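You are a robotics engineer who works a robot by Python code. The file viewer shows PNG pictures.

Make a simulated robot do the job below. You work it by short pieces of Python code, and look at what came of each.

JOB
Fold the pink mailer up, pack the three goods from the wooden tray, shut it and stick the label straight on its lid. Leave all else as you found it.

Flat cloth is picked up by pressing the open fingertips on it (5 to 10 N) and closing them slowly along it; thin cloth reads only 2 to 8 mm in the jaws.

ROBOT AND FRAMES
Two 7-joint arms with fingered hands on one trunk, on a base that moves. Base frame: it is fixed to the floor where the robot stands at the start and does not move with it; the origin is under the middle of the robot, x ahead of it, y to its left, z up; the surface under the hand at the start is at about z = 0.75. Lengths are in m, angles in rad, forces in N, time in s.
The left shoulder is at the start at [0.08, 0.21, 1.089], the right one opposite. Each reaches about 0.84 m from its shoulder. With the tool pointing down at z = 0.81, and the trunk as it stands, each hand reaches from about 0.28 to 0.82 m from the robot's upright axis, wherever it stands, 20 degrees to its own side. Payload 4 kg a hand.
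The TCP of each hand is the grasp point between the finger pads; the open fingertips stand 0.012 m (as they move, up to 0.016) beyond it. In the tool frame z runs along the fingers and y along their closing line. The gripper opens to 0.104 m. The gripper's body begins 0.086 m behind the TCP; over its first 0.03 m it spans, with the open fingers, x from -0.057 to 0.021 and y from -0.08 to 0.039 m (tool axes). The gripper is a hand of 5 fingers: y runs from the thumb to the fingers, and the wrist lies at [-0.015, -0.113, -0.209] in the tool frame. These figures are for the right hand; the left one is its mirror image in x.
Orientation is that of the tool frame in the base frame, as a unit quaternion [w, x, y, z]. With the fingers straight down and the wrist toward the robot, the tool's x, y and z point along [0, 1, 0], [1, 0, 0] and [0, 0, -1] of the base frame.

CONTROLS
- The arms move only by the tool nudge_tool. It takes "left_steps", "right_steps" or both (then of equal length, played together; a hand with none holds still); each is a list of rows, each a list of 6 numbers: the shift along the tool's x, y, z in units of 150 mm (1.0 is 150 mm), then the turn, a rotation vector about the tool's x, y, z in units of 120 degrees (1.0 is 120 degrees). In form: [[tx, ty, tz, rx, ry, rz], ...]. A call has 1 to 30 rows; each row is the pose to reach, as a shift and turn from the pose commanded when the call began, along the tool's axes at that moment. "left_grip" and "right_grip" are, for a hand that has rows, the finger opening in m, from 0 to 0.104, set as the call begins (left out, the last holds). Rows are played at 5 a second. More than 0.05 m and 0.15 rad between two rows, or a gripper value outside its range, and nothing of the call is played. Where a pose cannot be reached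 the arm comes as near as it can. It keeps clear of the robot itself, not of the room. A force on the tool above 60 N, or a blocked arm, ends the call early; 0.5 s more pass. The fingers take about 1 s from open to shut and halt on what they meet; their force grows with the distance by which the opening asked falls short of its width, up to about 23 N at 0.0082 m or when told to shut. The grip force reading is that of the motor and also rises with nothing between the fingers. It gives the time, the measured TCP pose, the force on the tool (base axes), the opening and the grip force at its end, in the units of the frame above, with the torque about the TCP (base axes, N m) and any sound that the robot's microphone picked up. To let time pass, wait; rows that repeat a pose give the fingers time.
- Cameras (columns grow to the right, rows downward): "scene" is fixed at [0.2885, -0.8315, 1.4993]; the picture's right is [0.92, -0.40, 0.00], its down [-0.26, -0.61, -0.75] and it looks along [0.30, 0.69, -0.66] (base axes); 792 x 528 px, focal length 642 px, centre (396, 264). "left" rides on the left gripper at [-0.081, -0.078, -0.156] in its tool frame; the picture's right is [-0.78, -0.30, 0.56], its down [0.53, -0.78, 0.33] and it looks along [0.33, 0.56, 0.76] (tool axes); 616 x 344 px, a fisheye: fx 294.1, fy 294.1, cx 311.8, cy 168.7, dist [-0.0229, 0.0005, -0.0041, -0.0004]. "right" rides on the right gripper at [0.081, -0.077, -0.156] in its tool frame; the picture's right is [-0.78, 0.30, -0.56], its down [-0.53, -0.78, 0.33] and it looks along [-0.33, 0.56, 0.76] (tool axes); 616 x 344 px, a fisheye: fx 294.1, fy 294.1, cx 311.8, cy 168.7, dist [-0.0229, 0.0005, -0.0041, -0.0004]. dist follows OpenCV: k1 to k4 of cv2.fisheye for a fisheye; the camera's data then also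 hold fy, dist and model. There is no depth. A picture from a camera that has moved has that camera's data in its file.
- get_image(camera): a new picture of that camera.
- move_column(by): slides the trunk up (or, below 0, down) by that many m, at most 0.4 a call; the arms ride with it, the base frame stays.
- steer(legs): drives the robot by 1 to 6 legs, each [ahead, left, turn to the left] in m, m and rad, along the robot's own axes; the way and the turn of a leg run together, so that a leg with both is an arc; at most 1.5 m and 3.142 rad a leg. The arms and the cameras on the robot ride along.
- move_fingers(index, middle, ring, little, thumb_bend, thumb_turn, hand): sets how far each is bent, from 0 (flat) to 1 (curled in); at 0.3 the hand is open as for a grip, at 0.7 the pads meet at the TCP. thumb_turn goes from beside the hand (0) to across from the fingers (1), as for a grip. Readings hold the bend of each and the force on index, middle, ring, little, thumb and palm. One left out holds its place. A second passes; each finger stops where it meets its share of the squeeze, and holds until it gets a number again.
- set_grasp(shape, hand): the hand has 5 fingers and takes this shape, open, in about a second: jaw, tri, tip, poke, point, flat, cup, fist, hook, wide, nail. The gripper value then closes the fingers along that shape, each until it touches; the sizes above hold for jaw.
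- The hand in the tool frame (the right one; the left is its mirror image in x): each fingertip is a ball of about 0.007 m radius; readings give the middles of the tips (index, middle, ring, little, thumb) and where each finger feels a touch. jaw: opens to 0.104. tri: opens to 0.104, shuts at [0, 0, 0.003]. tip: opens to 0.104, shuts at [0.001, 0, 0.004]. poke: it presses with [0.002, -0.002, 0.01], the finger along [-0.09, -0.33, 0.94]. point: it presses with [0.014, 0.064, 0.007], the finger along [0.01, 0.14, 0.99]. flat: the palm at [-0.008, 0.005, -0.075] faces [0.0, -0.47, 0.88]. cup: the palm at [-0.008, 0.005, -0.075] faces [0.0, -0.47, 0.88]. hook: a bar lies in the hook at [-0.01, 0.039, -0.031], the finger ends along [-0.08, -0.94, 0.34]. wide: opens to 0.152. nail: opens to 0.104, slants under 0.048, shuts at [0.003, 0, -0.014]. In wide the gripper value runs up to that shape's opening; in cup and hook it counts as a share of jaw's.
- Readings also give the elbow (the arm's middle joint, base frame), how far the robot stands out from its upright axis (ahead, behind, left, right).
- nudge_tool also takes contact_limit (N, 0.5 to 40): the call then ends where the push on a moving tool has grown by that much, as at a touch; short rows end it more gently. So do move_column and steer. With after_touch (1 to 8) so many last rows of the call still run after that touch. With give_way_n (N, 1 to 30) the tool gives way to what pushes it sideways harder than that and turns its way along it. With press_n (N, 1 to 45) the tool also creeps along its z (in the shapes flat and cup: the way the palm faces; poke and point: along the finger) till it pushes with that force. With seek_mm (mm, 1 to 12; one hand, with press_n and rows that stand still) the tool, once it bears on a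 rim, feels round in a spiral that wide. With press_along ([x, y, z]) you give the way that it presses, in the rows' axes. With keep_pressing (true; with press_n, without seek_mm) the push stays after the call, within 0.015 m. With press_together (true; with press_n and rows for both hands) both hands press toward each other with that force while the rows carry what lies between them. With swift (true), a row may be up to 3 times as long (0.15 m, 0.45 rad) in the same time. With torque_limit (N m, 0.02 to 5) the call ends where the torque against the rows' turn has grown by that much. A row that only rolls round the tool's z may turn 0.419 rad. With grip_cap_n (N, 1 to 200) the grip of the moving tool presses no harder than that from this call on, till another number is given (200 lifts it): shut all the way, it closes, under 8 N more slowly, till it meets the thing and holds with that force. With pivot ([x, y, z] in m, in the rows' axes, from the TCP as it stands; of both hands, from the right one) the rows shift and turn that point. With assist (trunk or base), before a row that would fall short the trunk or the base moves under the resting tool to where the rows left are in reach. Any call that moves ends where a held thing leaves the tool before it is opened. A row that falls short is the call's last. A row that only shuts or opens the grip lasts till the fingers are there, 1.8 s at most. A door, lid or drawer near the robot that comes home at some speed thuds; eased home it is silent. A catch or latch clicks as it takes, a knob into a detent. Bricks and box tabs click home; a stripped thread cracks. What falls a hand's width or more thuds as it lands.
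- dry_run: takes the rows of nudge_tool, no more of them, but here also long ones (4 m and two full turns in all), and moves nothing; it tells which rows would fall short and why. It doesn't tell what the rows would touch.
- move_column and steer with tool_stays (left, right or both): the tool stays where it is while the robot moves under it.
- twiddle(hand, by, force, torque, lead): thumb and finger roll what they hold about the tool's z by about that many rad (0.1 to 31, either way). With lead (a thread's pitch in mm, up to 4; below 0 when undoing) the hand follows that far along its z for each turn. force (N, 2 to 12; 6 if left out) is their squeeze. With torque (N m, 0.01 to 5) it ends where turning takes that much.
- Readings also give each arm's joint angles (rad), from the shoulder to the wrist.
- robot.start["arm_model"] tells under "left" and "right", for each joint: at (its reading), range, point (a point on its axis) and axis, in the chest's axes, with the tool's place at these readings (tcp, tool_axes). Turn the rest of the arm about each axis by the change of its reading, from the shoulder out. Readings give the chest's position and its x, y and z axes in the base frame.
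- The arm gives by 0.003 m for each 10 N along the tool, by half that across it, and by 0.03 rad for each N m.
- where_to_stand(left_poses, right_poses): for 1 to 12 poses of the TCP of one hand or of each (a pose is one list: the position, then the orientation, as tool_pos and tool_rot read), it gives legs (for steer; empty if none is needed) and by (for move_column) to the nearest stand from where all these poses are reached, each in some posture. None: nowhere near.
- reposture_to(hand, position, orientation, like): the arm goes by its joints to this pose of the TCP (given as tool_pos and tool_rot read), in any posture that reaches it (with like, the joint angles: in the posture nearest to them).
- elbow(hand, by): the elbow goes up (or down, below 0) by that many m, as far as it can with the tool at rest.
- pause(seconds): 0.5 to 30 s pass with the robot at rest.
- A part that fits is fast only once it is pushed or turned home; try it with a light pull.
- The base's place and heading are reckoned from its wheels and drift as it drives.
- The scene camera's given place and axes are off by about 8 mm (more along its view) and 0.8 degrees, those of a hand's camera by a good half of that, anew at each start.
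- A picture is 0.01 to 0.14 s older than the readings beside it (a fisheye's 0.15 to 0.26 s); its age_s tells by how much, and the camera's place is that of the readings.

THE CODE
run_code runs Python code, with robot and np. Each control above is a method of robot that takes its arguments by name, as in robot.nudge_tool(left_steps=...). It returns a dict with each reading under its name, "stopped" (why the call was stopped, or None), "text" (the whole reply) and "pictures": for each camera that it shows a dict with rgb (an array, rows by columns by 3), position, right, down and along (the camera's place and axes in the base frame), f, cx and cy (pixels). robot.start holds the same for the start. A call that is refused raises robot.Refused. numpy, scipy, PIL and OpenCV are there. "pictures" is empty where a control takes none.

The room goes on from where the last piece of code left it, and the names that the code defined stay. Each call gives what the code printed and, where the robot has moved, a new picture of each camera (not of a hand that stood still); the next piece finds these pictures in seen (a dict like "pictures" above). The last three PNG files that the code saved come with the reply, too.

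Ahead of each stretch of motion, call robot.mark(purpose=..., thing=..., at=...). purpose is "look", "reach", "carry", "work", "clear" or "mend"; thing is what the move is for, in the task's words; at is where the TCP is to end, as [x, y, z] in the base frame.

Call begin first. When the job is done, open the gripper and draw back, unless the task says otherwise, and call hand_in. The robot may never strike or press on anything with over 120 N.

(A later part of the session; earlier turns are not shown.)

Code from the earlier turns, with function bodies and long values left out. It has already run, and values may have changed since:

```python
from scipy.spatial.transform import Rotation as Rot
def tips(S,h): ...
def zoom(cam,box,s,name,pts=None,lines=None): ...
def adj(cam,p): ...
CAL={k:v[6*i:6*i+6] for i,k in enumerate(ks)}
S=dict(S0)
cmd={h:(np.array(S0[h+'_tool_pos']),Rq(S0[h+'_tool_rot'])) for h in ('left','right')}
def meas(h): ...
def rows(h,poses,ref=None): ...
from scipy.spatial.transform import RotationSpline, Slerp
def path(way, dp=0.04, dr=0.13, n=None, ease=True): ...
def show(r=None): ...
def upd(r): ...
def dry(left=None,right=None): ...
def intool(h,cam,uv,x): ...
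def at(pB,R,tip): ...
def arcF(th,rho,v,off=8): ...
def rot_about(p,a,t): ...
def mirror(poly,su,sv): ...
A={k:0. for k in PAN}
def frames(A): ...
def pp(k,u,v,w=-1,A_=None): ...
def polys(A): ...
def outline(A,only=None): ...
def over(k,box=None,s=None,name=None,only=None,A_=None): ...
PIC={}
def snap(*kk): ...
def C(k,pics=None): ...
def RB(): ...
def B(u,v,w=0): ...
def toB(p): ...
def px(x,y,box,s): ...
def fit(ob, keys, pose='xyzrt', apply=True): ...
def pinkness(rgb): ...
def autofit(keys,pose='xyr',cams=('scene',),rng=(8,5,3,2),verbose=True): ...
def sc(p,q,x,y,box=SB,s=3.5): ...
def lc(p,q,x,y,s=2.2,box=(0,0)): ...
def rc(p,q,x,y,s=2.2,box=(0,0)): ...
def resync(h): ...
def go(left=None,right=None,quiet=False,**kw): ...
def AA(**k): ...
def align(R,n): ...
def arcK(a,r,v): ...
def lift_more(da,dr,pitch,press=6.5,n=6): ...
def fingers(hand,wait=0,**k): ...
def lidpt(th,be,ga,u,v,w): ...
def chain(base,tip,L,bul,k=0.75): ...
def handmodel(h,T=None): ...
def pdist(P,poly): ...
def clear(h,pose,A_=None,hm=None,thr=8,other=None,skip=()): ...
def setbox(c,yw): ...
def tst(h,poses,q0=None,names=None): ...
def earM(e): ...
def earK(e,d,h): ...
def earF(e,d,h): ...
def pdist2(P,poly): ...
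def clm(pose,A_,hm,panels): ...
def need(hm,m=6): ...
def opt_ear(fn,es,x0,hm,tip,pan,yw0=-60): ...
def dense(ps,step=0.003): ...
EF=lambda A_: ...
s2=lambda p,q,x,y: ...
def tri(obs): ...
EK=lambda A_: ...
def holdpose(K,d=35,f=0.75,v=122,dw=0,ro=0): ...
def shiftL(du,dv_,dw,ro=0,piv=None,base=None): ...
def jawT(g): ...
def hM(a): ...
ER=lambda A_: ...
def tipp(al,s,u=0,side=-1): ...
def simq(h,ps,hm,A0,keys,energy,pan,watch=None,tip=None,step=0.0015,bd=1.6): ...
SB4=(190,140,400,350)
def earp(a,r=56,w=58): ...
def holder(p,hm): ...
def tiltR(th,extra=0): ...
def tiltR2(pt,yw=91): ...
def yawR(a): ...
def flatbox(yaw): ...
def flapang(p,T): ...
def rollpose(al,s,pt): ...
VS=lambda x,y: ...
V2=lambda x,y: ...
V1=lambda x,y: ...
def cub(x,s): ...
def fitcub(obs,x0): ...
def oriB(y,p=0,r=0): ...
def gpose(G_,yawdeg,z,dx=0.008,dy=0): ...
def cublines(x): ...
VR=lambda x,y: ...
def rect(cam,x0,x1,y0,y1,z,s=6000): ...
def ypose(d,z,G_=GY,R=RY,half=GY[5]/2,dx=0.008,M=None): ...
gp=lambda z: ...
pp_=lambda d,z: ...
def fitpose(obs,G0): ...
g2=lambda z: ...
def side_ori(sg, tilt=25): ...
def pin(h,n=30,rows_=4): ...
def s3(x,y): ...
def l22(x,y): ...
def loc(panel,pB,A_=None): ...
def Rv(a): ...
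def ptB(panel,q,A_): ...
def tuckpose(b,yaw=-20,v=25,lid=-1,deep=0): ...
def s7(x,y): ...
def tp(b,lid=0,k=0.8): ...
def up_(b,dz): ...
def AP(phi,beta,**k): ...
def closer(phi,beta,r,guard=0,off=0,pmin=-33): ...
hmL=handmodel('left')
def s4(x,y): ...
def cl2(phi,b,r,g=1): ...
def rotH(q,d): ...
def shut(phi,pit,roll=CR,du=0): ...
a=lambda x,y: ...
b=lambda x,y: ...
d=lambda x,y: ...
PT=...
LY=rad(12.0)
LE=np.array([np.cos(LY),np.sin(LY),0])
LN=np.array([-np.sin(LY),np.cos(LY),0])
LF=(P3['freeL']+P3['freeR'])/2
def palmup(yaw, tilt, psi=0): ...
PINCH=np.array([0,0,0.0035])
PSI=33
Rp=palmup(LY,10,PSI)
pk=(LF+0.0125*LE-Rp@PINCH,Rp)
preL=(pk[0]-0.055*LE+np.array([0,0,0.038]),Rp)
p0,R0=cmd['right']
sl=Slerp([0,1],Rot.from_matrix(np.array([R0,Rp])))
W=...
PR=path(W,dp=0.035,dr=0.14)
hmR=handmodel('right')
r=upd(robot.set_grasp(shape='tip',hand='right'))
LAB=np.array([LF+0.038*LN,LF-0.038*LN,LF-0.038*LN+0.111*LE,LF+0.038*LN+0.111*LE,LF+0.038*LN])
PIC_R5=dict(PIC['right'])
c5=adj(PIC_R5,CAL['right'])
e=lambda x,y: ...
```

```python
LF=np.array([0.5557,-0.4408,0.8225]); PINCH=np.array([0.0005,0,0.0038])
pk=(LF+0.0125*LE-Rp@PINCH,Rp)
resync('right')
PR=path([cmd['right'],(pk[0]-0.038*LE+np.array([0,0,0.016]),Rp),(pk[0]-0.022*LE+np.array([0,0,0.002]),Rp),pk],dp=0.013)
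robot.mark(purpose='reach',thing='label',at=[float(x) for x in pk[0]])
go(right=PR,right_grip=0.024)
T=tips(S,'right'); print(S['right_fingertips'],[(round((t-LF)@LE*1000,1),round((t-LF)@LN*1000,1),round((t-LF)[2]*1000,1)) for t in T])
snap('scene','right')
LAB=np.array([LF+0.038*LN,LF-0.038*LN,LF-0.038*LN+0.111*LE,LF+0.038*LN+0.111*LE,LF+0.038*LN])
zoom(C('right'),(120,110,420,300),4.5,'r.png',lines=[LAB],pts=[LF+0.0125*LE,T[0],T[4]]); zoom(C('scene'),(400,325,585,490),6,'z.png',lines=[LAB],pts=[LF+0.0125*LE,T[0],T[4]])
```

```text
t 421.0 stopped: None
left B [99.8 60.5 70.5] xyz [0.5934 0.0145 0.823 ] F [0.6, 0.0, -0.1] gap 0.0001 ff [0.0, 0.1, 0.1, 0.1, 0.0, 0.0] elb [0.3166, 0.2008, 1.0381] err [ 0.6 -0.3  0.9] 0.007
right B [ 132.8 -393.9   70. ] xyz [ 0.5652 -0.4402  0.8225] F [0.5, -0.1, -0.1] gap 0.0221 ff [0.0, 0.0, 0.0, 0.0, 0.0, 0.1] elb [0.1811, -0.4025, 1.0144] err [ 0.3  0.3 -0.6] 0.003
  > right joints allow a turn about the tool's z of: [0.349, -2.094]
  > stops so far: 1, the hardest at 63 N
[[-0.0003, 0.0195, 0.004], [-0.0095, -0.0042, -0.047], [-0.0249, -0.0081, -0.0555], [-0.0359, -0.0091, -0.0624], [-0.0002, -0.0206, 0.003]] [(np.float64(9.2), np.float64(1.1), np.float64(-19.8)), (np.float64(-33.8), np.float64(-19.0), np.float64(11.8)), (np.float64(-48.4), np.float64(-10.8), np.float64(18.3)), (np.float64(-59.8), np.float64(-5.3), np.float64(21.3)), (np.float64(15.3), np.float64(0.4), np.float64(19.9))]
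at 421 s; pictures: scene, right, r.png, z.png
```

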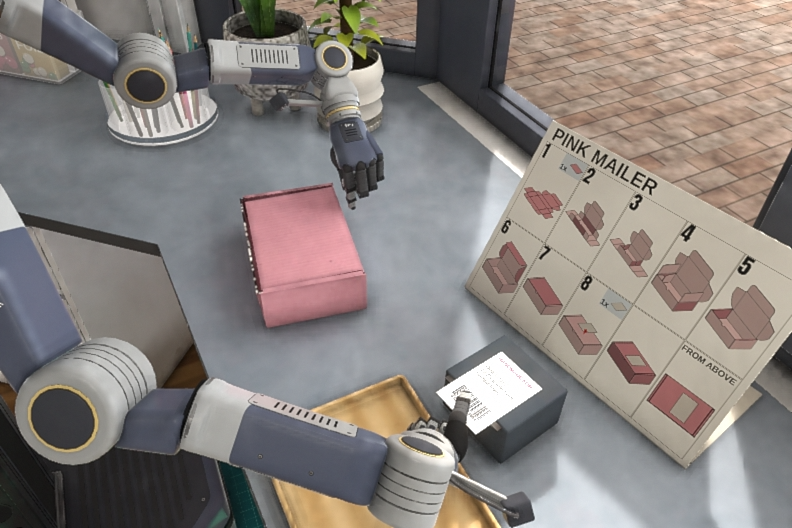

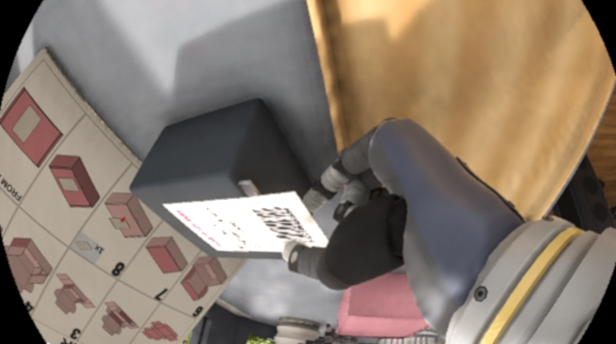

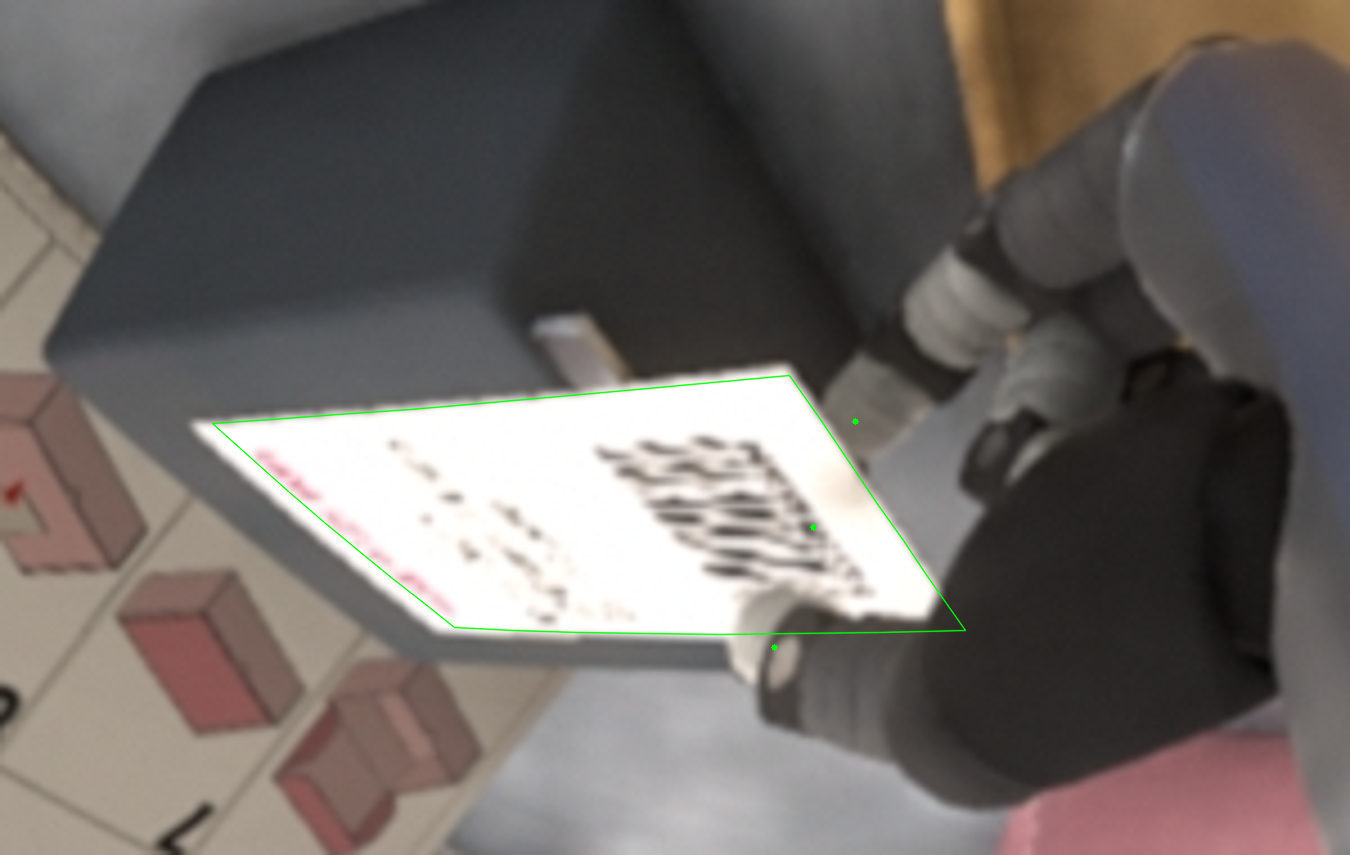

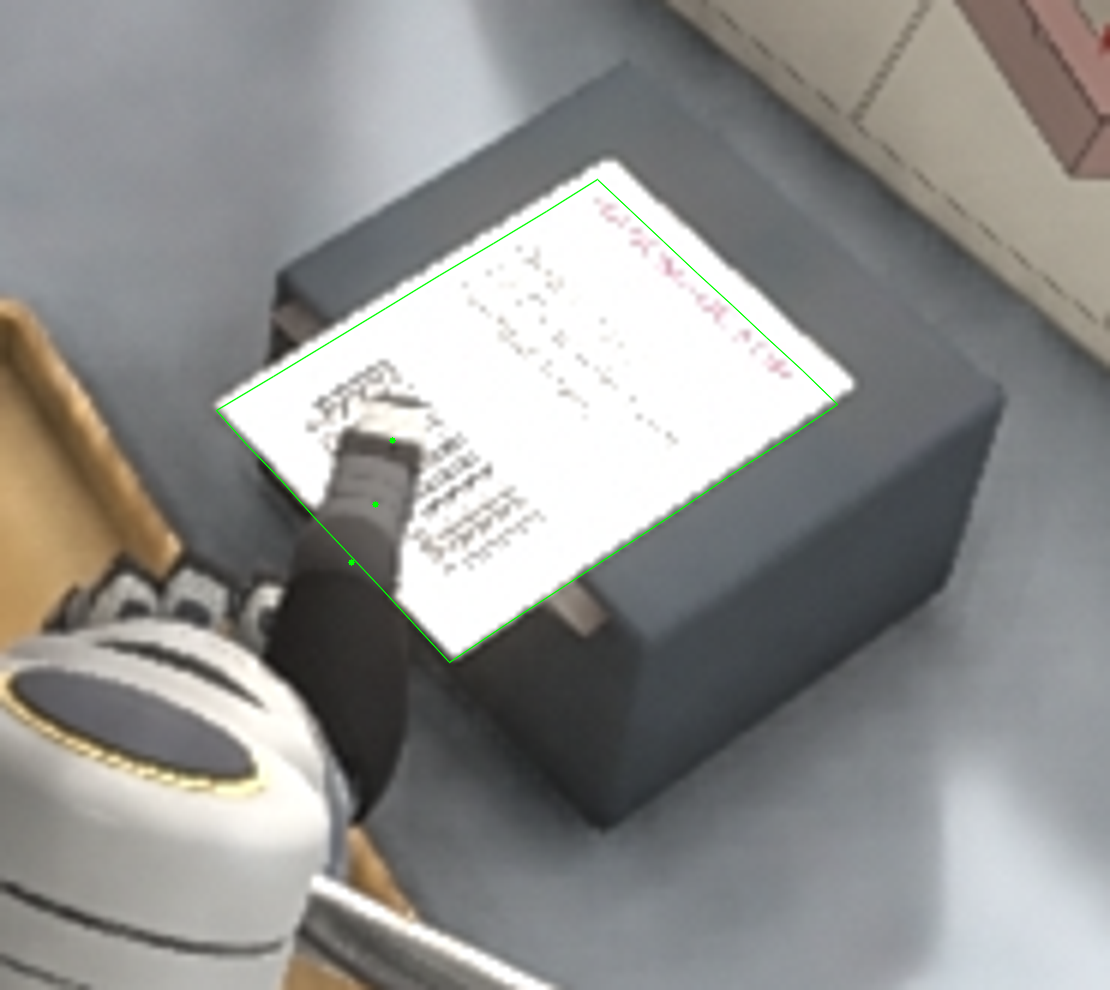

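```python
PIC_R6=dict(PIC['right'])
robot.mark(purpose='reach',thing='label',at=[float(x) for x in pk[0]])
go(right=[cmd['right']]*3,right_grip=0.0,grip_cap_n=8)
T=tips(S,'right'); print(S['right_fingertips'],[(round((t-LF)@LE*1000,1),round((t-LF)@LN*1000,1),round((t-LF)[2]*1000,1)) for t in T[[0,4]]])
snap('scene','right')
zoom(C('right'),(120,110,420,300),4.5,'r.png',lines=[LAB]); zoom(C('scene'),(400,325,585,490),6,'z.png',lines=[LAB])
```

```text
t 422.7 stopped: None
left B [99.8 60.7 70.6] xyz [0.5934 0.0147 0.8231] F [0.3, 0.1, 0.4] gap 0.0001 ff [0.1, 0.0, 0.0, 0.0, 0.0, 0.0] elb [0.3166, 0.2008, 1.0381] err [ 0.6 -0.1  1. ] 0.007
right B [ 132.8 -392.6   70.5] xyz [ 0.5653 -0.4389  0.823 ] F [1.4, 2.2, 2.2] gap 0.0004 ff [3.7, 0.1, 0.0, 0.1, 6.4, 0.0] elb [0.1811, -0.4025, 1.0144] err [ 0.4  1.6 -0.1] 0.003
  > left_mean force: [0.01, -0.02, 0.09]
  > right_mean force: [0.34, 0.29, 0.73]
  > right_touch: [[0.0013, -0.0019, 0.0029], -, -, -, [0.0017, -0.0029, 0.0041]]
  > right joints allow a turn about the tool's z of: [0.349, -2.094]
  > stops so far: 1, the hardest at 63 N
[[0.0016, 0.0025, 0.0029], [-0.0086, -0.0042, -0.0534], [-0.0249, -0.0072, -0.0613], [-0.0365, -0.0074, -0.0671], [0.001, -0.008, 0.0032]] [(np.float64(12.6), np.float64(0.1), np.float64(-2.5)), (np.float64(14.3), np.float64(0.8), np.float64(7.8))]
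at 423 s; pictures: scene, right, r.png, z.png
```

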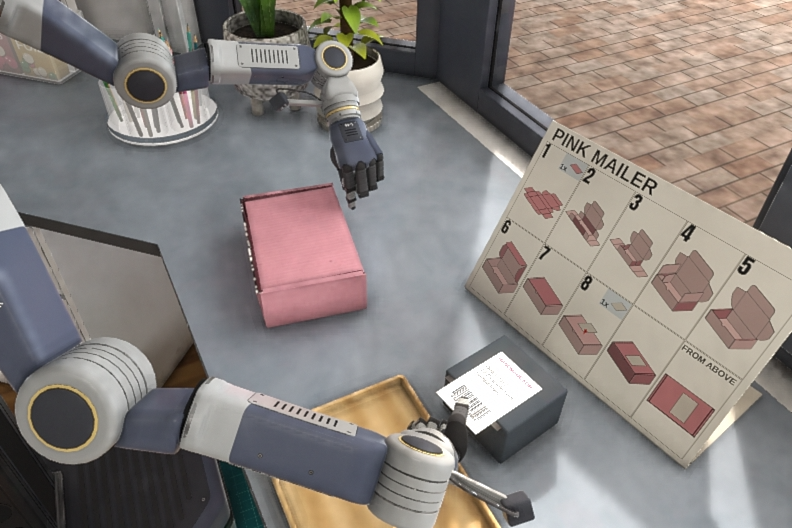

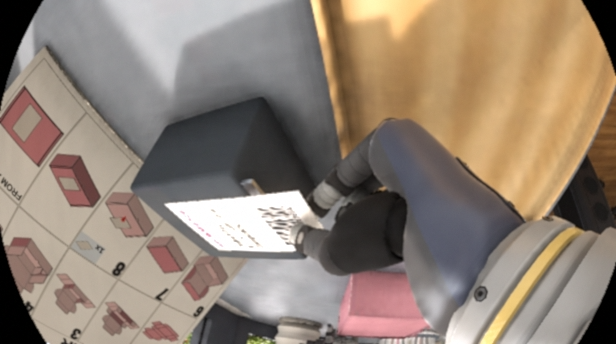

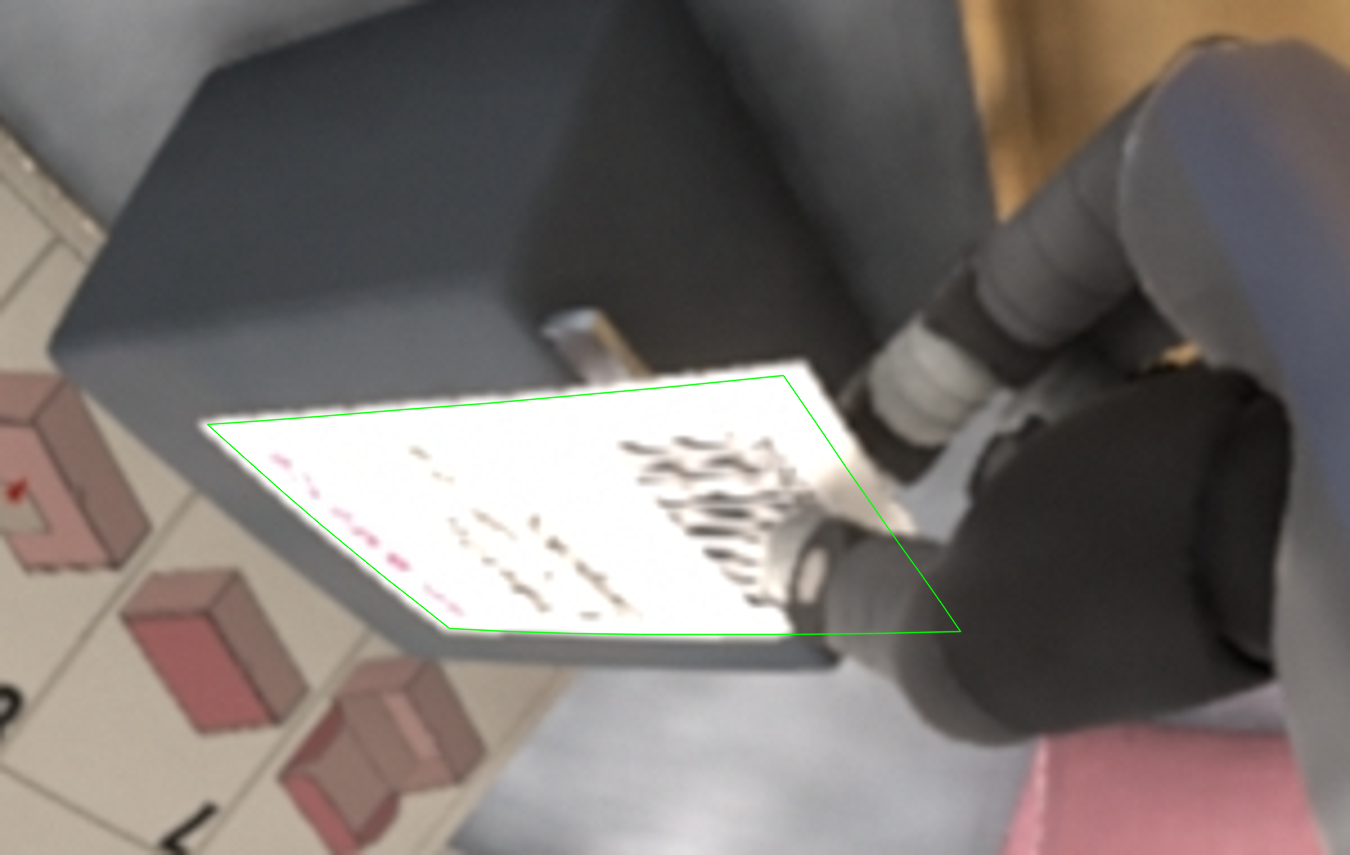

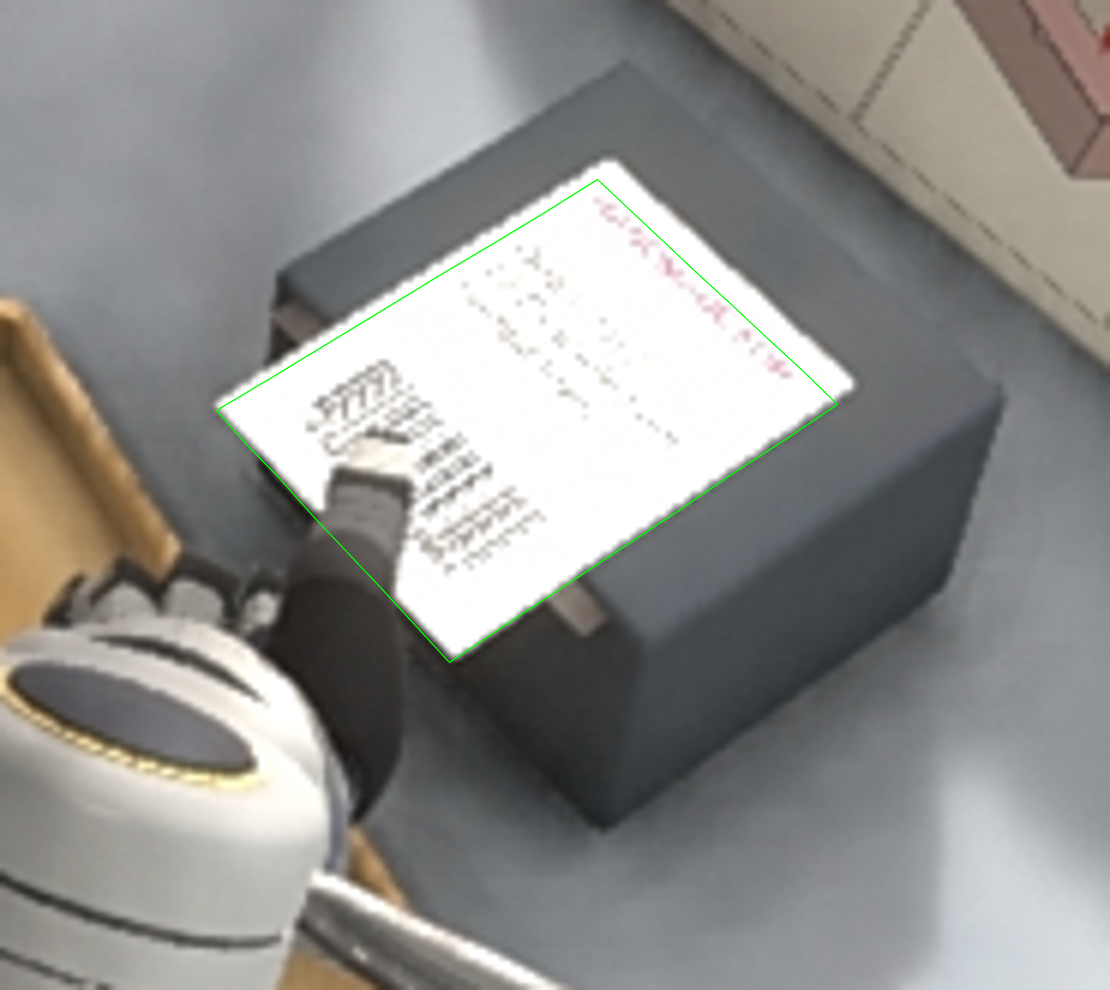

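```python
p,R=cmd['right']
PR=[(p-LE*a+np.array([0,0,b]),R) for a,b in ((0.001,0.002),(0.003,0.005),(0.006,0.010),(0.009,0.017),(0.011,0.025))]
robot.mark(purpose='carry',thing='label',at=[float(x) for x in PR[-1][0]])
go(right=PR,grip_cap_n=12)
print(S['right_fingertips'])
snap('scene','right')
zoom(C('right'),(120,110,420,300),4.5,'r.png',lines=[LAB]); zoom(C('scene'),(400,325,585,490),6,'z.png',lines=[LAB])
```

```text
t 424.1 stopped: None
left B [99.7 60.4 70.7] xyz [0.5932 0.0144 0.8232] F [0.2, -0.9, 0.3] gap 0.0001 ff [0.0, 0.0, 0.0, 0.0, 0.0, 0.0] elb [0.3165, 0.2025, 1.032] err [ 0.4 -0.4  1.1] 0.007
right B [ 121.5 -398.4   97.7] xyz [ 0.5534 -0.4432  0.8502] F [0.8, -0.7, 0.3] gap 0.0 ff [8.2, 0.0, 0.0, 0.1, 8.0, 0.0] elb [0.1646, -0.412, 1.0135] err [-0.8 -0.4  2.1] 0.002
  > right_touch: [[-0.0007, -0.0004, 0.0012], -, -, -, [-0.0014, -0.001, 0.0009]]
  > right joints allow a turn about the tool's z of: [0.349, -2.269]
  > stops so far: 1, the hardest at 63 N
[[0.0035, 0.0004, 0.0027], [-0.0092, -0.0013, -0.058], [-0.0243, -0.0041, -0.0654], [-0.0373, -0.0048, -0.0699], [-0.007, -0.0021, 0.0001]]
at 424 s; pictures: scene, right, r.png, z.png
```

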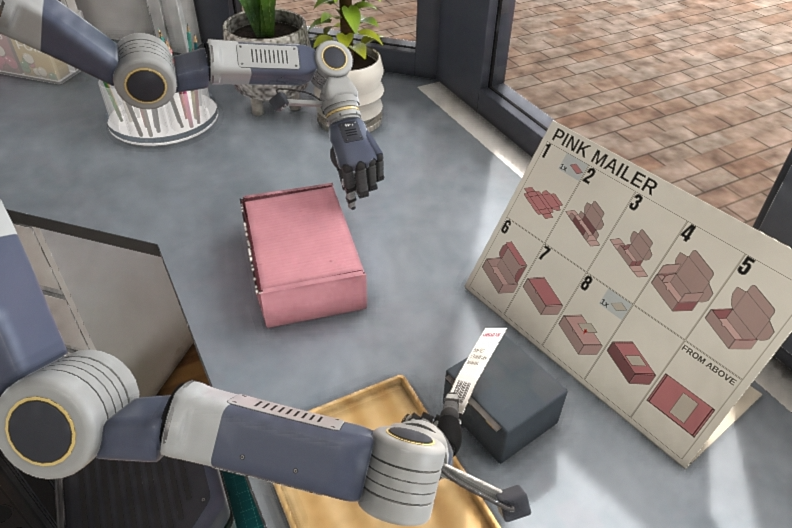

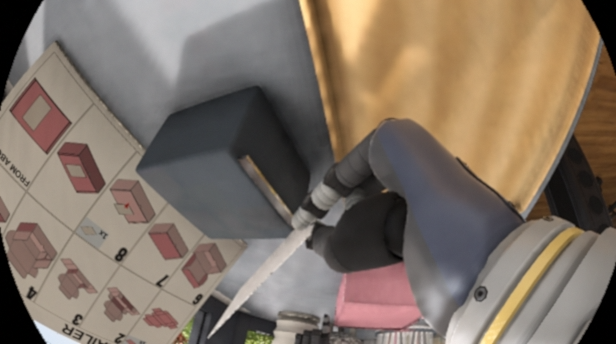

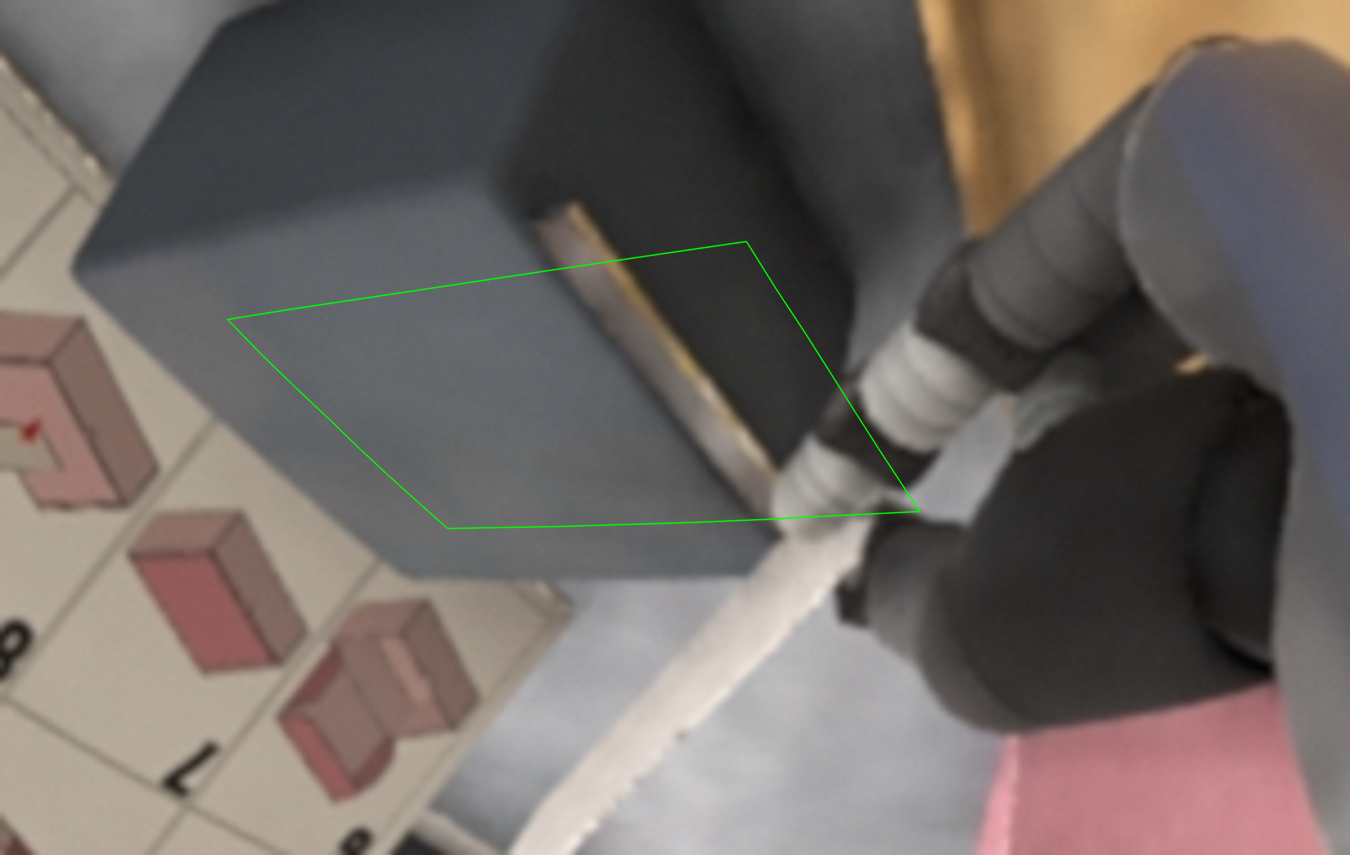

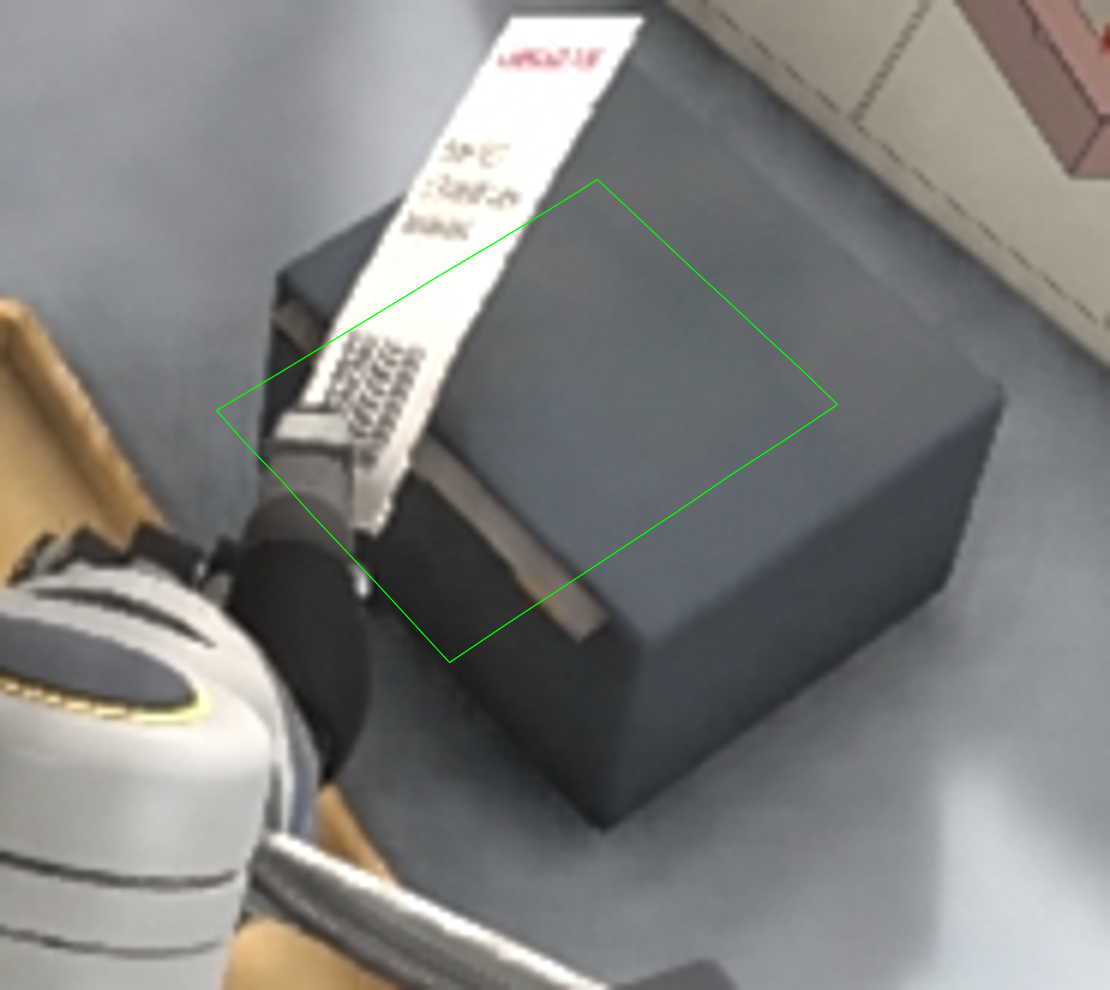

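```python
print(S['right_bend'],{k:v for k,v in S.items() if 'grip' in k})
resync('right'); p,R=cmd['right']
PR=[(p+np.array([0,0,z]),R) for z in (0.002,0.005,0.008,0.010,0.010,0.010)]
robot.mark(purpose='mend',thing='label',at=[float(x) for x in PR[-1][0]])
go(right=PR,grip_cap_n=3)
print(S['right_fingertips'],S['right_bend'],{k:v for k,v in S.items() if 'grip' in k})
snap('scene','right')
zoom(C('right'),(120,110,420,344),4.2,'r.png'); zoom(C('scene'),(400,305,585,490),5.5,'z.png')
```

```text
[0.72, 1.0, 1.0, 1.0, 0.71, 1.0] {}
t 425.4 stopped: None
left B [99.8 60.5 70.6] xyz [0.5934 0.0145 0.8231] F [0.0, -0.1, 0.6] gap 0.0001 ff [0.1, 0.0, 0.1, 0.1, 0.0, 0.1] elb [0.3165, 0.2025, 1.032] err [ 0.6 -0.3  1. ] 0.006
right B [ 122.2 -398.2  104.9] xyz [ 0.5541 -0.443   0.8574] F [-0.4, 0.2, 0.3] gap 0.0 ff [6.9, 0.0, 0.1, 0.1, 6.9, 0.1] elb [0.1601, -0.4115, 1.0137] err [ 0.7  0.2 -2.8] 0.005
  > left_mean force: [-0.12, -0.06, -0.02]
  > right_mean force: [-0.51, 0.02, -0.32]
  > right_touch: [[-0.0017, -0.0006, 0.0018], -, -, -, [-0.0019, -0.0019, 0.0012]]
  > right joints allow a turn about the tool's z of: [0.524, -2.269]
  > stops so far: 1, the hardest at 63 N
[[0.0026, 0.0005, 0.0022], [-0.0088, -0.0029, -0.0538], [-0.0251, -0.0064, -0.0624], [-0.0369, -0.0059, -0.0665], [-0.0068, -0.0032, 0.0012]] [0.71, 0.97, 0.99, 1.0, 0.71, 1.0] {}
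at 425 s; pictures: scene, right, r.png, z.png
```

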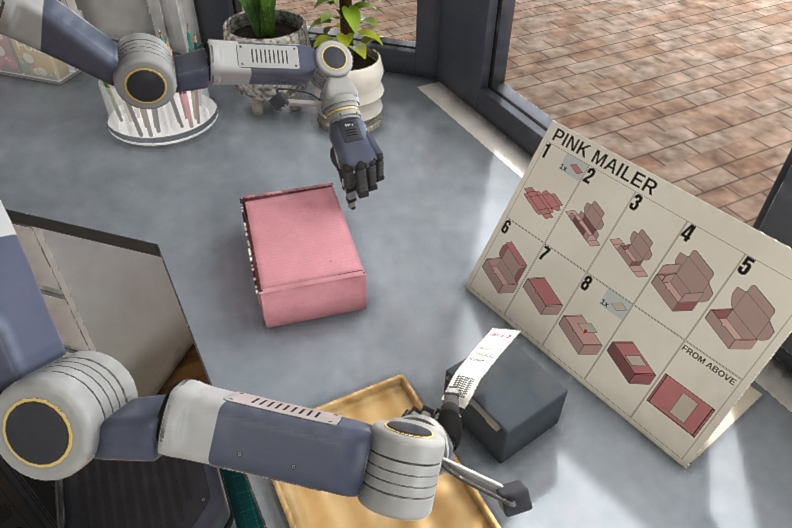

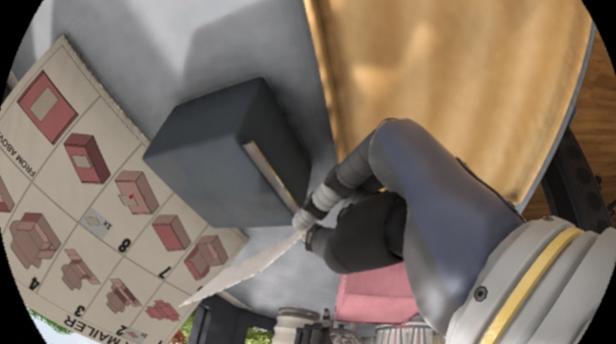

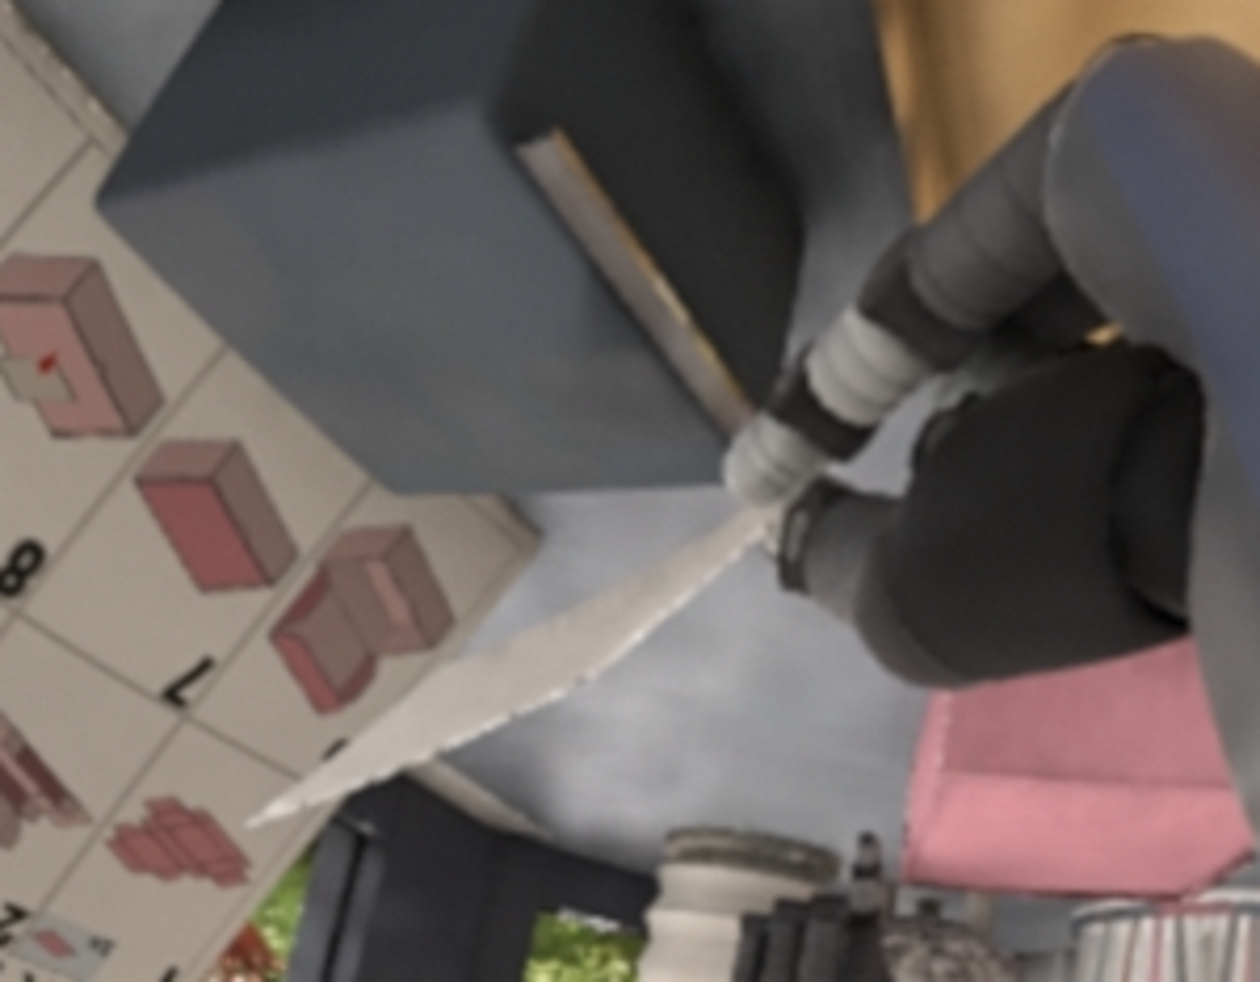

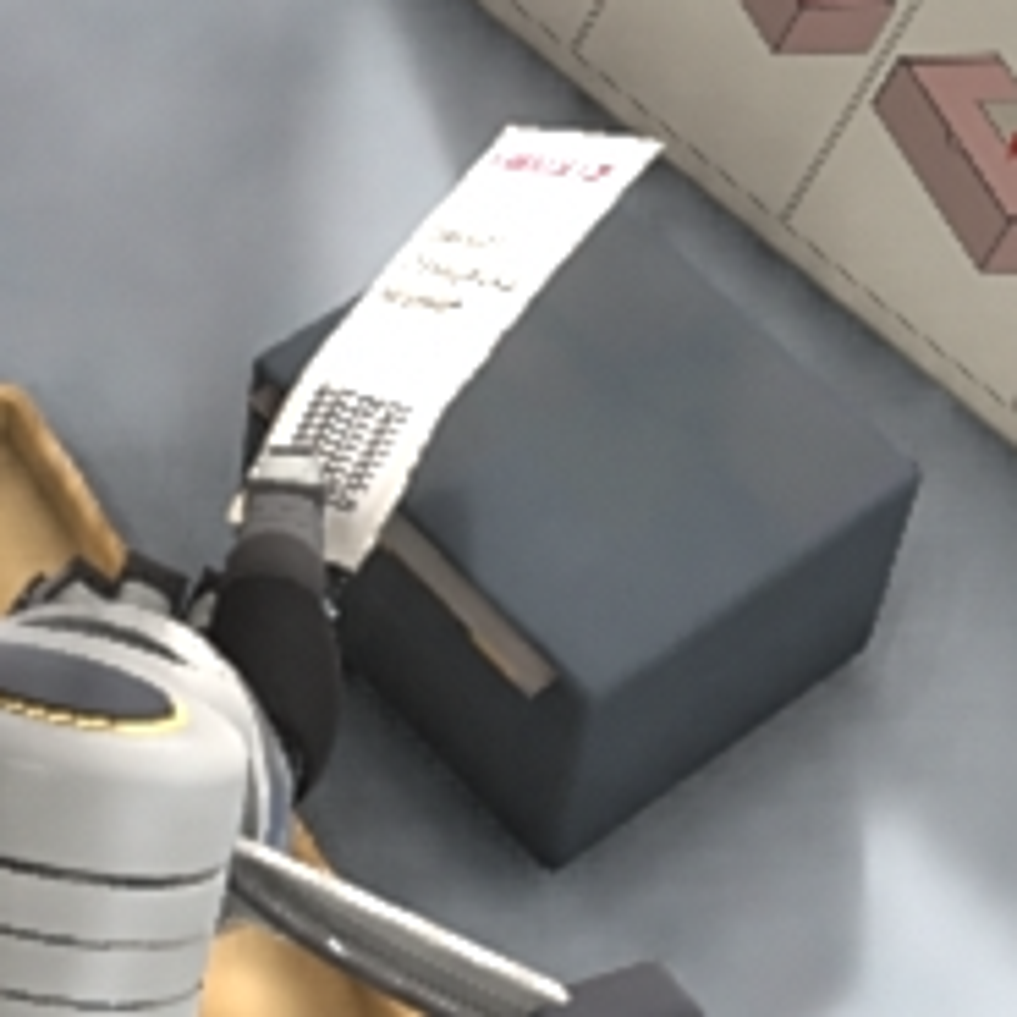

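```python
r=upd(robot.pause(seconds=1.0)); show(r)
print(S['right_fingertips'],S['right_bend']); print(r['text'])
```

```text
t 426.4 stopped: None
left B [99.8 60.5 70.6] xyz [0.5934 0.0145 0.8231] F [0.2, 1.1, -0.6] gap 0.0001 ff [0.1, 0.0, 0.0, 0.0, 0.0, 0.0] elb [0.3165, 0.2025, 1.032] err [ 0.6 -0.3  1. ] 0.007
right B [ 122.3 -398.   104.8] xyz [ 0.5542 -0.4429  0.8573] F [0.6, -0.1, 0.1] gap 0.0 ff [6.9, 0.0, 0.1, 0.0, 6.6, 0.1] elb [0.1601, -0.4115, 1.0137] err [ 0.8  0.3 -2.9] 0.002
  > left_mean force: [0.3, -0.06, 0.11]
  > right_mean force: [-0.08, 0.0, 0.38]
  > right_touch: [[-0.0018, -0.0006, 0.0024], -, -, -, [-0.0018, -0.0026, 0.0024]]
  > stops so far: 1, the hardest at 63 N
[[0.0026, 0.0005, 0.0022], [-0.0088, -0.0029, -0.0538], [-0.0251, -0.0064, -0.0624], [-0.0369, -0.0059, -0.0665], [-0.0068, -0.0032, 0.0012]] [0.71, 0.97, 0.99, 1.0, 0.71, 1.0]
clock: 426.4
left_tool_pos: [0.5934, 0.0145, 0.8231]
left_tool_rot: [0.105, 0.994, -0.024, -0.002]
left_ft_force: [0.2, 1.1, -0.6]
left_mean force: [0.3, -0.06, 0.11]
left_wrist_torque: [0.0, -0.01, 0.05]
left_finger_gap: 0.0001
left_finger_force: 0.0
left_shape: poke
left_bend: [0.71, 0.93, 0.95, 0.96, 1.0, 1.0]
left_finger forces: [0.1, 0.0, 0.0, 0.0, 0.0, 0.0]
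left_fingertips: [[-0.0017, 0.0007, 0.0031], [0.009, -0.0042, -0.0471], [0.0254, -0.0076, -0.0563], [0.0374, -0.0087, -0.0624], [-0.0064, -0.0027, -0.0411]]
left_joint angles: [-0.049, 0.972, -0.117, 0.435, 0.969, -1.426, -1.665]
left_elbow: [0.3165, 0.2025, 1.032]
right_tool_pos: [0.5542, -0.4429, 0.8573]
right_tool_rot: [-0.616, 0.685, -0.32, 0.22]
right_ft_force: [0.6, -0.1, 0.1]
right_mean force: [-0.08, 0.0, 0.38]
right_wrist_torque: [0.01, -0.01, -0.01]
right_finger_gap: 0.0
right_finger_force: 3.0
right_shape: tip
right_bend: [0.71, 0.97, 0.99, 1.0, 0.71, 1.0]
right_finger forces: [6.9, 0.0, 0.1, 0.0, 6.6, 0.1]
right_fingertips: [[0.0026, 0.0005, 0.0022], [-0.0088, -0.0029, -0.0538], [-0.0251, -0.0064, -0.0624], [-0.0369, -0.0059, -0.0665], [-0.0068, -0.0032, 0.0012]]
right_touch: [[-0.0018, -0.0006, 0.0024], -, -, -, [-0.0018, -0.0026, 0.0024]]
right_joint angles: [1.122, 0.855, -0.775, 0.777, 1.347, -1.442, 1.703]
right_elbow: [0.1601, -0.4115, 1.0137]
trunk travel left (down, up): [-0.596, 0.244]
robot x, y, heading: [-0.0003, -0.0015, 0.0]
stands out: [0.656, 0.27, 0.276, 0.636]
chest position: [0.0051, -0.001, 1.2212]
chest axes: [[1.0, 0.0, -0.0029], [0.0, 1.0, 0.0012], [0.0029, -0.0012, 1.0]]
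stops so far: 1, the hardest at 63 N
at 426 s; pictures: scene
```

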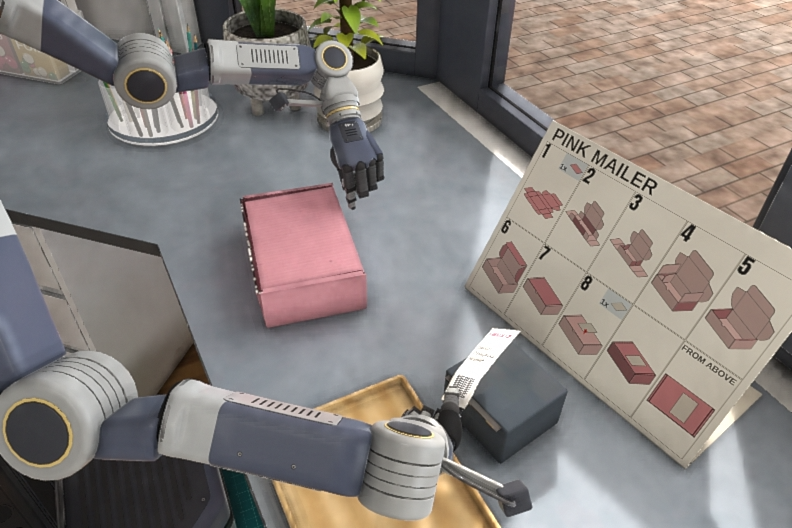

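```python
go(right=[cmd['right']]*4,grip_cap_n=1.5)
print(S['right_fingertips'],S['right_bend'],S['right_finger_force'])
snap('scene','right')
zoom(C('right'),(120,110,420,344),4.2,'r.png'); zoom(C('scene'),(400,305,585,490),5.5,'z.png')
```

```text
t 427.7 stopped: None
left B [99.8 60.5 70.6] xyz [0.5934 0.0145 0.8231] F [0.1, 0.1, 0.2] gap 0.0001 ff [0.1, 0.0, 0.0, 0.0, 0.0, 0.0] elb [0.3165, 0.2025, 1.032] err [ 0.6 -0.3  1. ] 0.007
right B [ 122.3 -398.   104.8] xyz [ 0.5542 -0.4429  0.8573] F [-0.2, -1.1, -0.2] gap 0.0 ff [2.4, 0.1, 0.0, 0.1, 1.6, 0.0] elb [0.1601, -0.4115, 1.0137] err [0. 0. 0.] 0.002
  > left_mean force: [-0.1, 0.13, 0.14]
  > right_mean force: [0.15, 0.26, -0.16]
  > right_touch: [[-0.0002, -0.0006, 0.0041], -, -, -, [0.0003, -0.001, 0.0033]]
  > right joints allow a turn about the tool's z of: [0.524, -2.269]
  > stops so far: 1, the hardest at 63 N
[[0.0021, 0.0039, 0.0038], [-0.009, -0.0042, -0.0513], [-0.0251, -0.0077, -0.0591], [-0.0354, -0.0076, -0.0655], [-0.0023, -0.0067, 0.0026]] [0.7, 0.95, 0.97, 0.98, 0.7, 1.0] 1.8
at 428 s; pictures: scene, r.png, z.png
```

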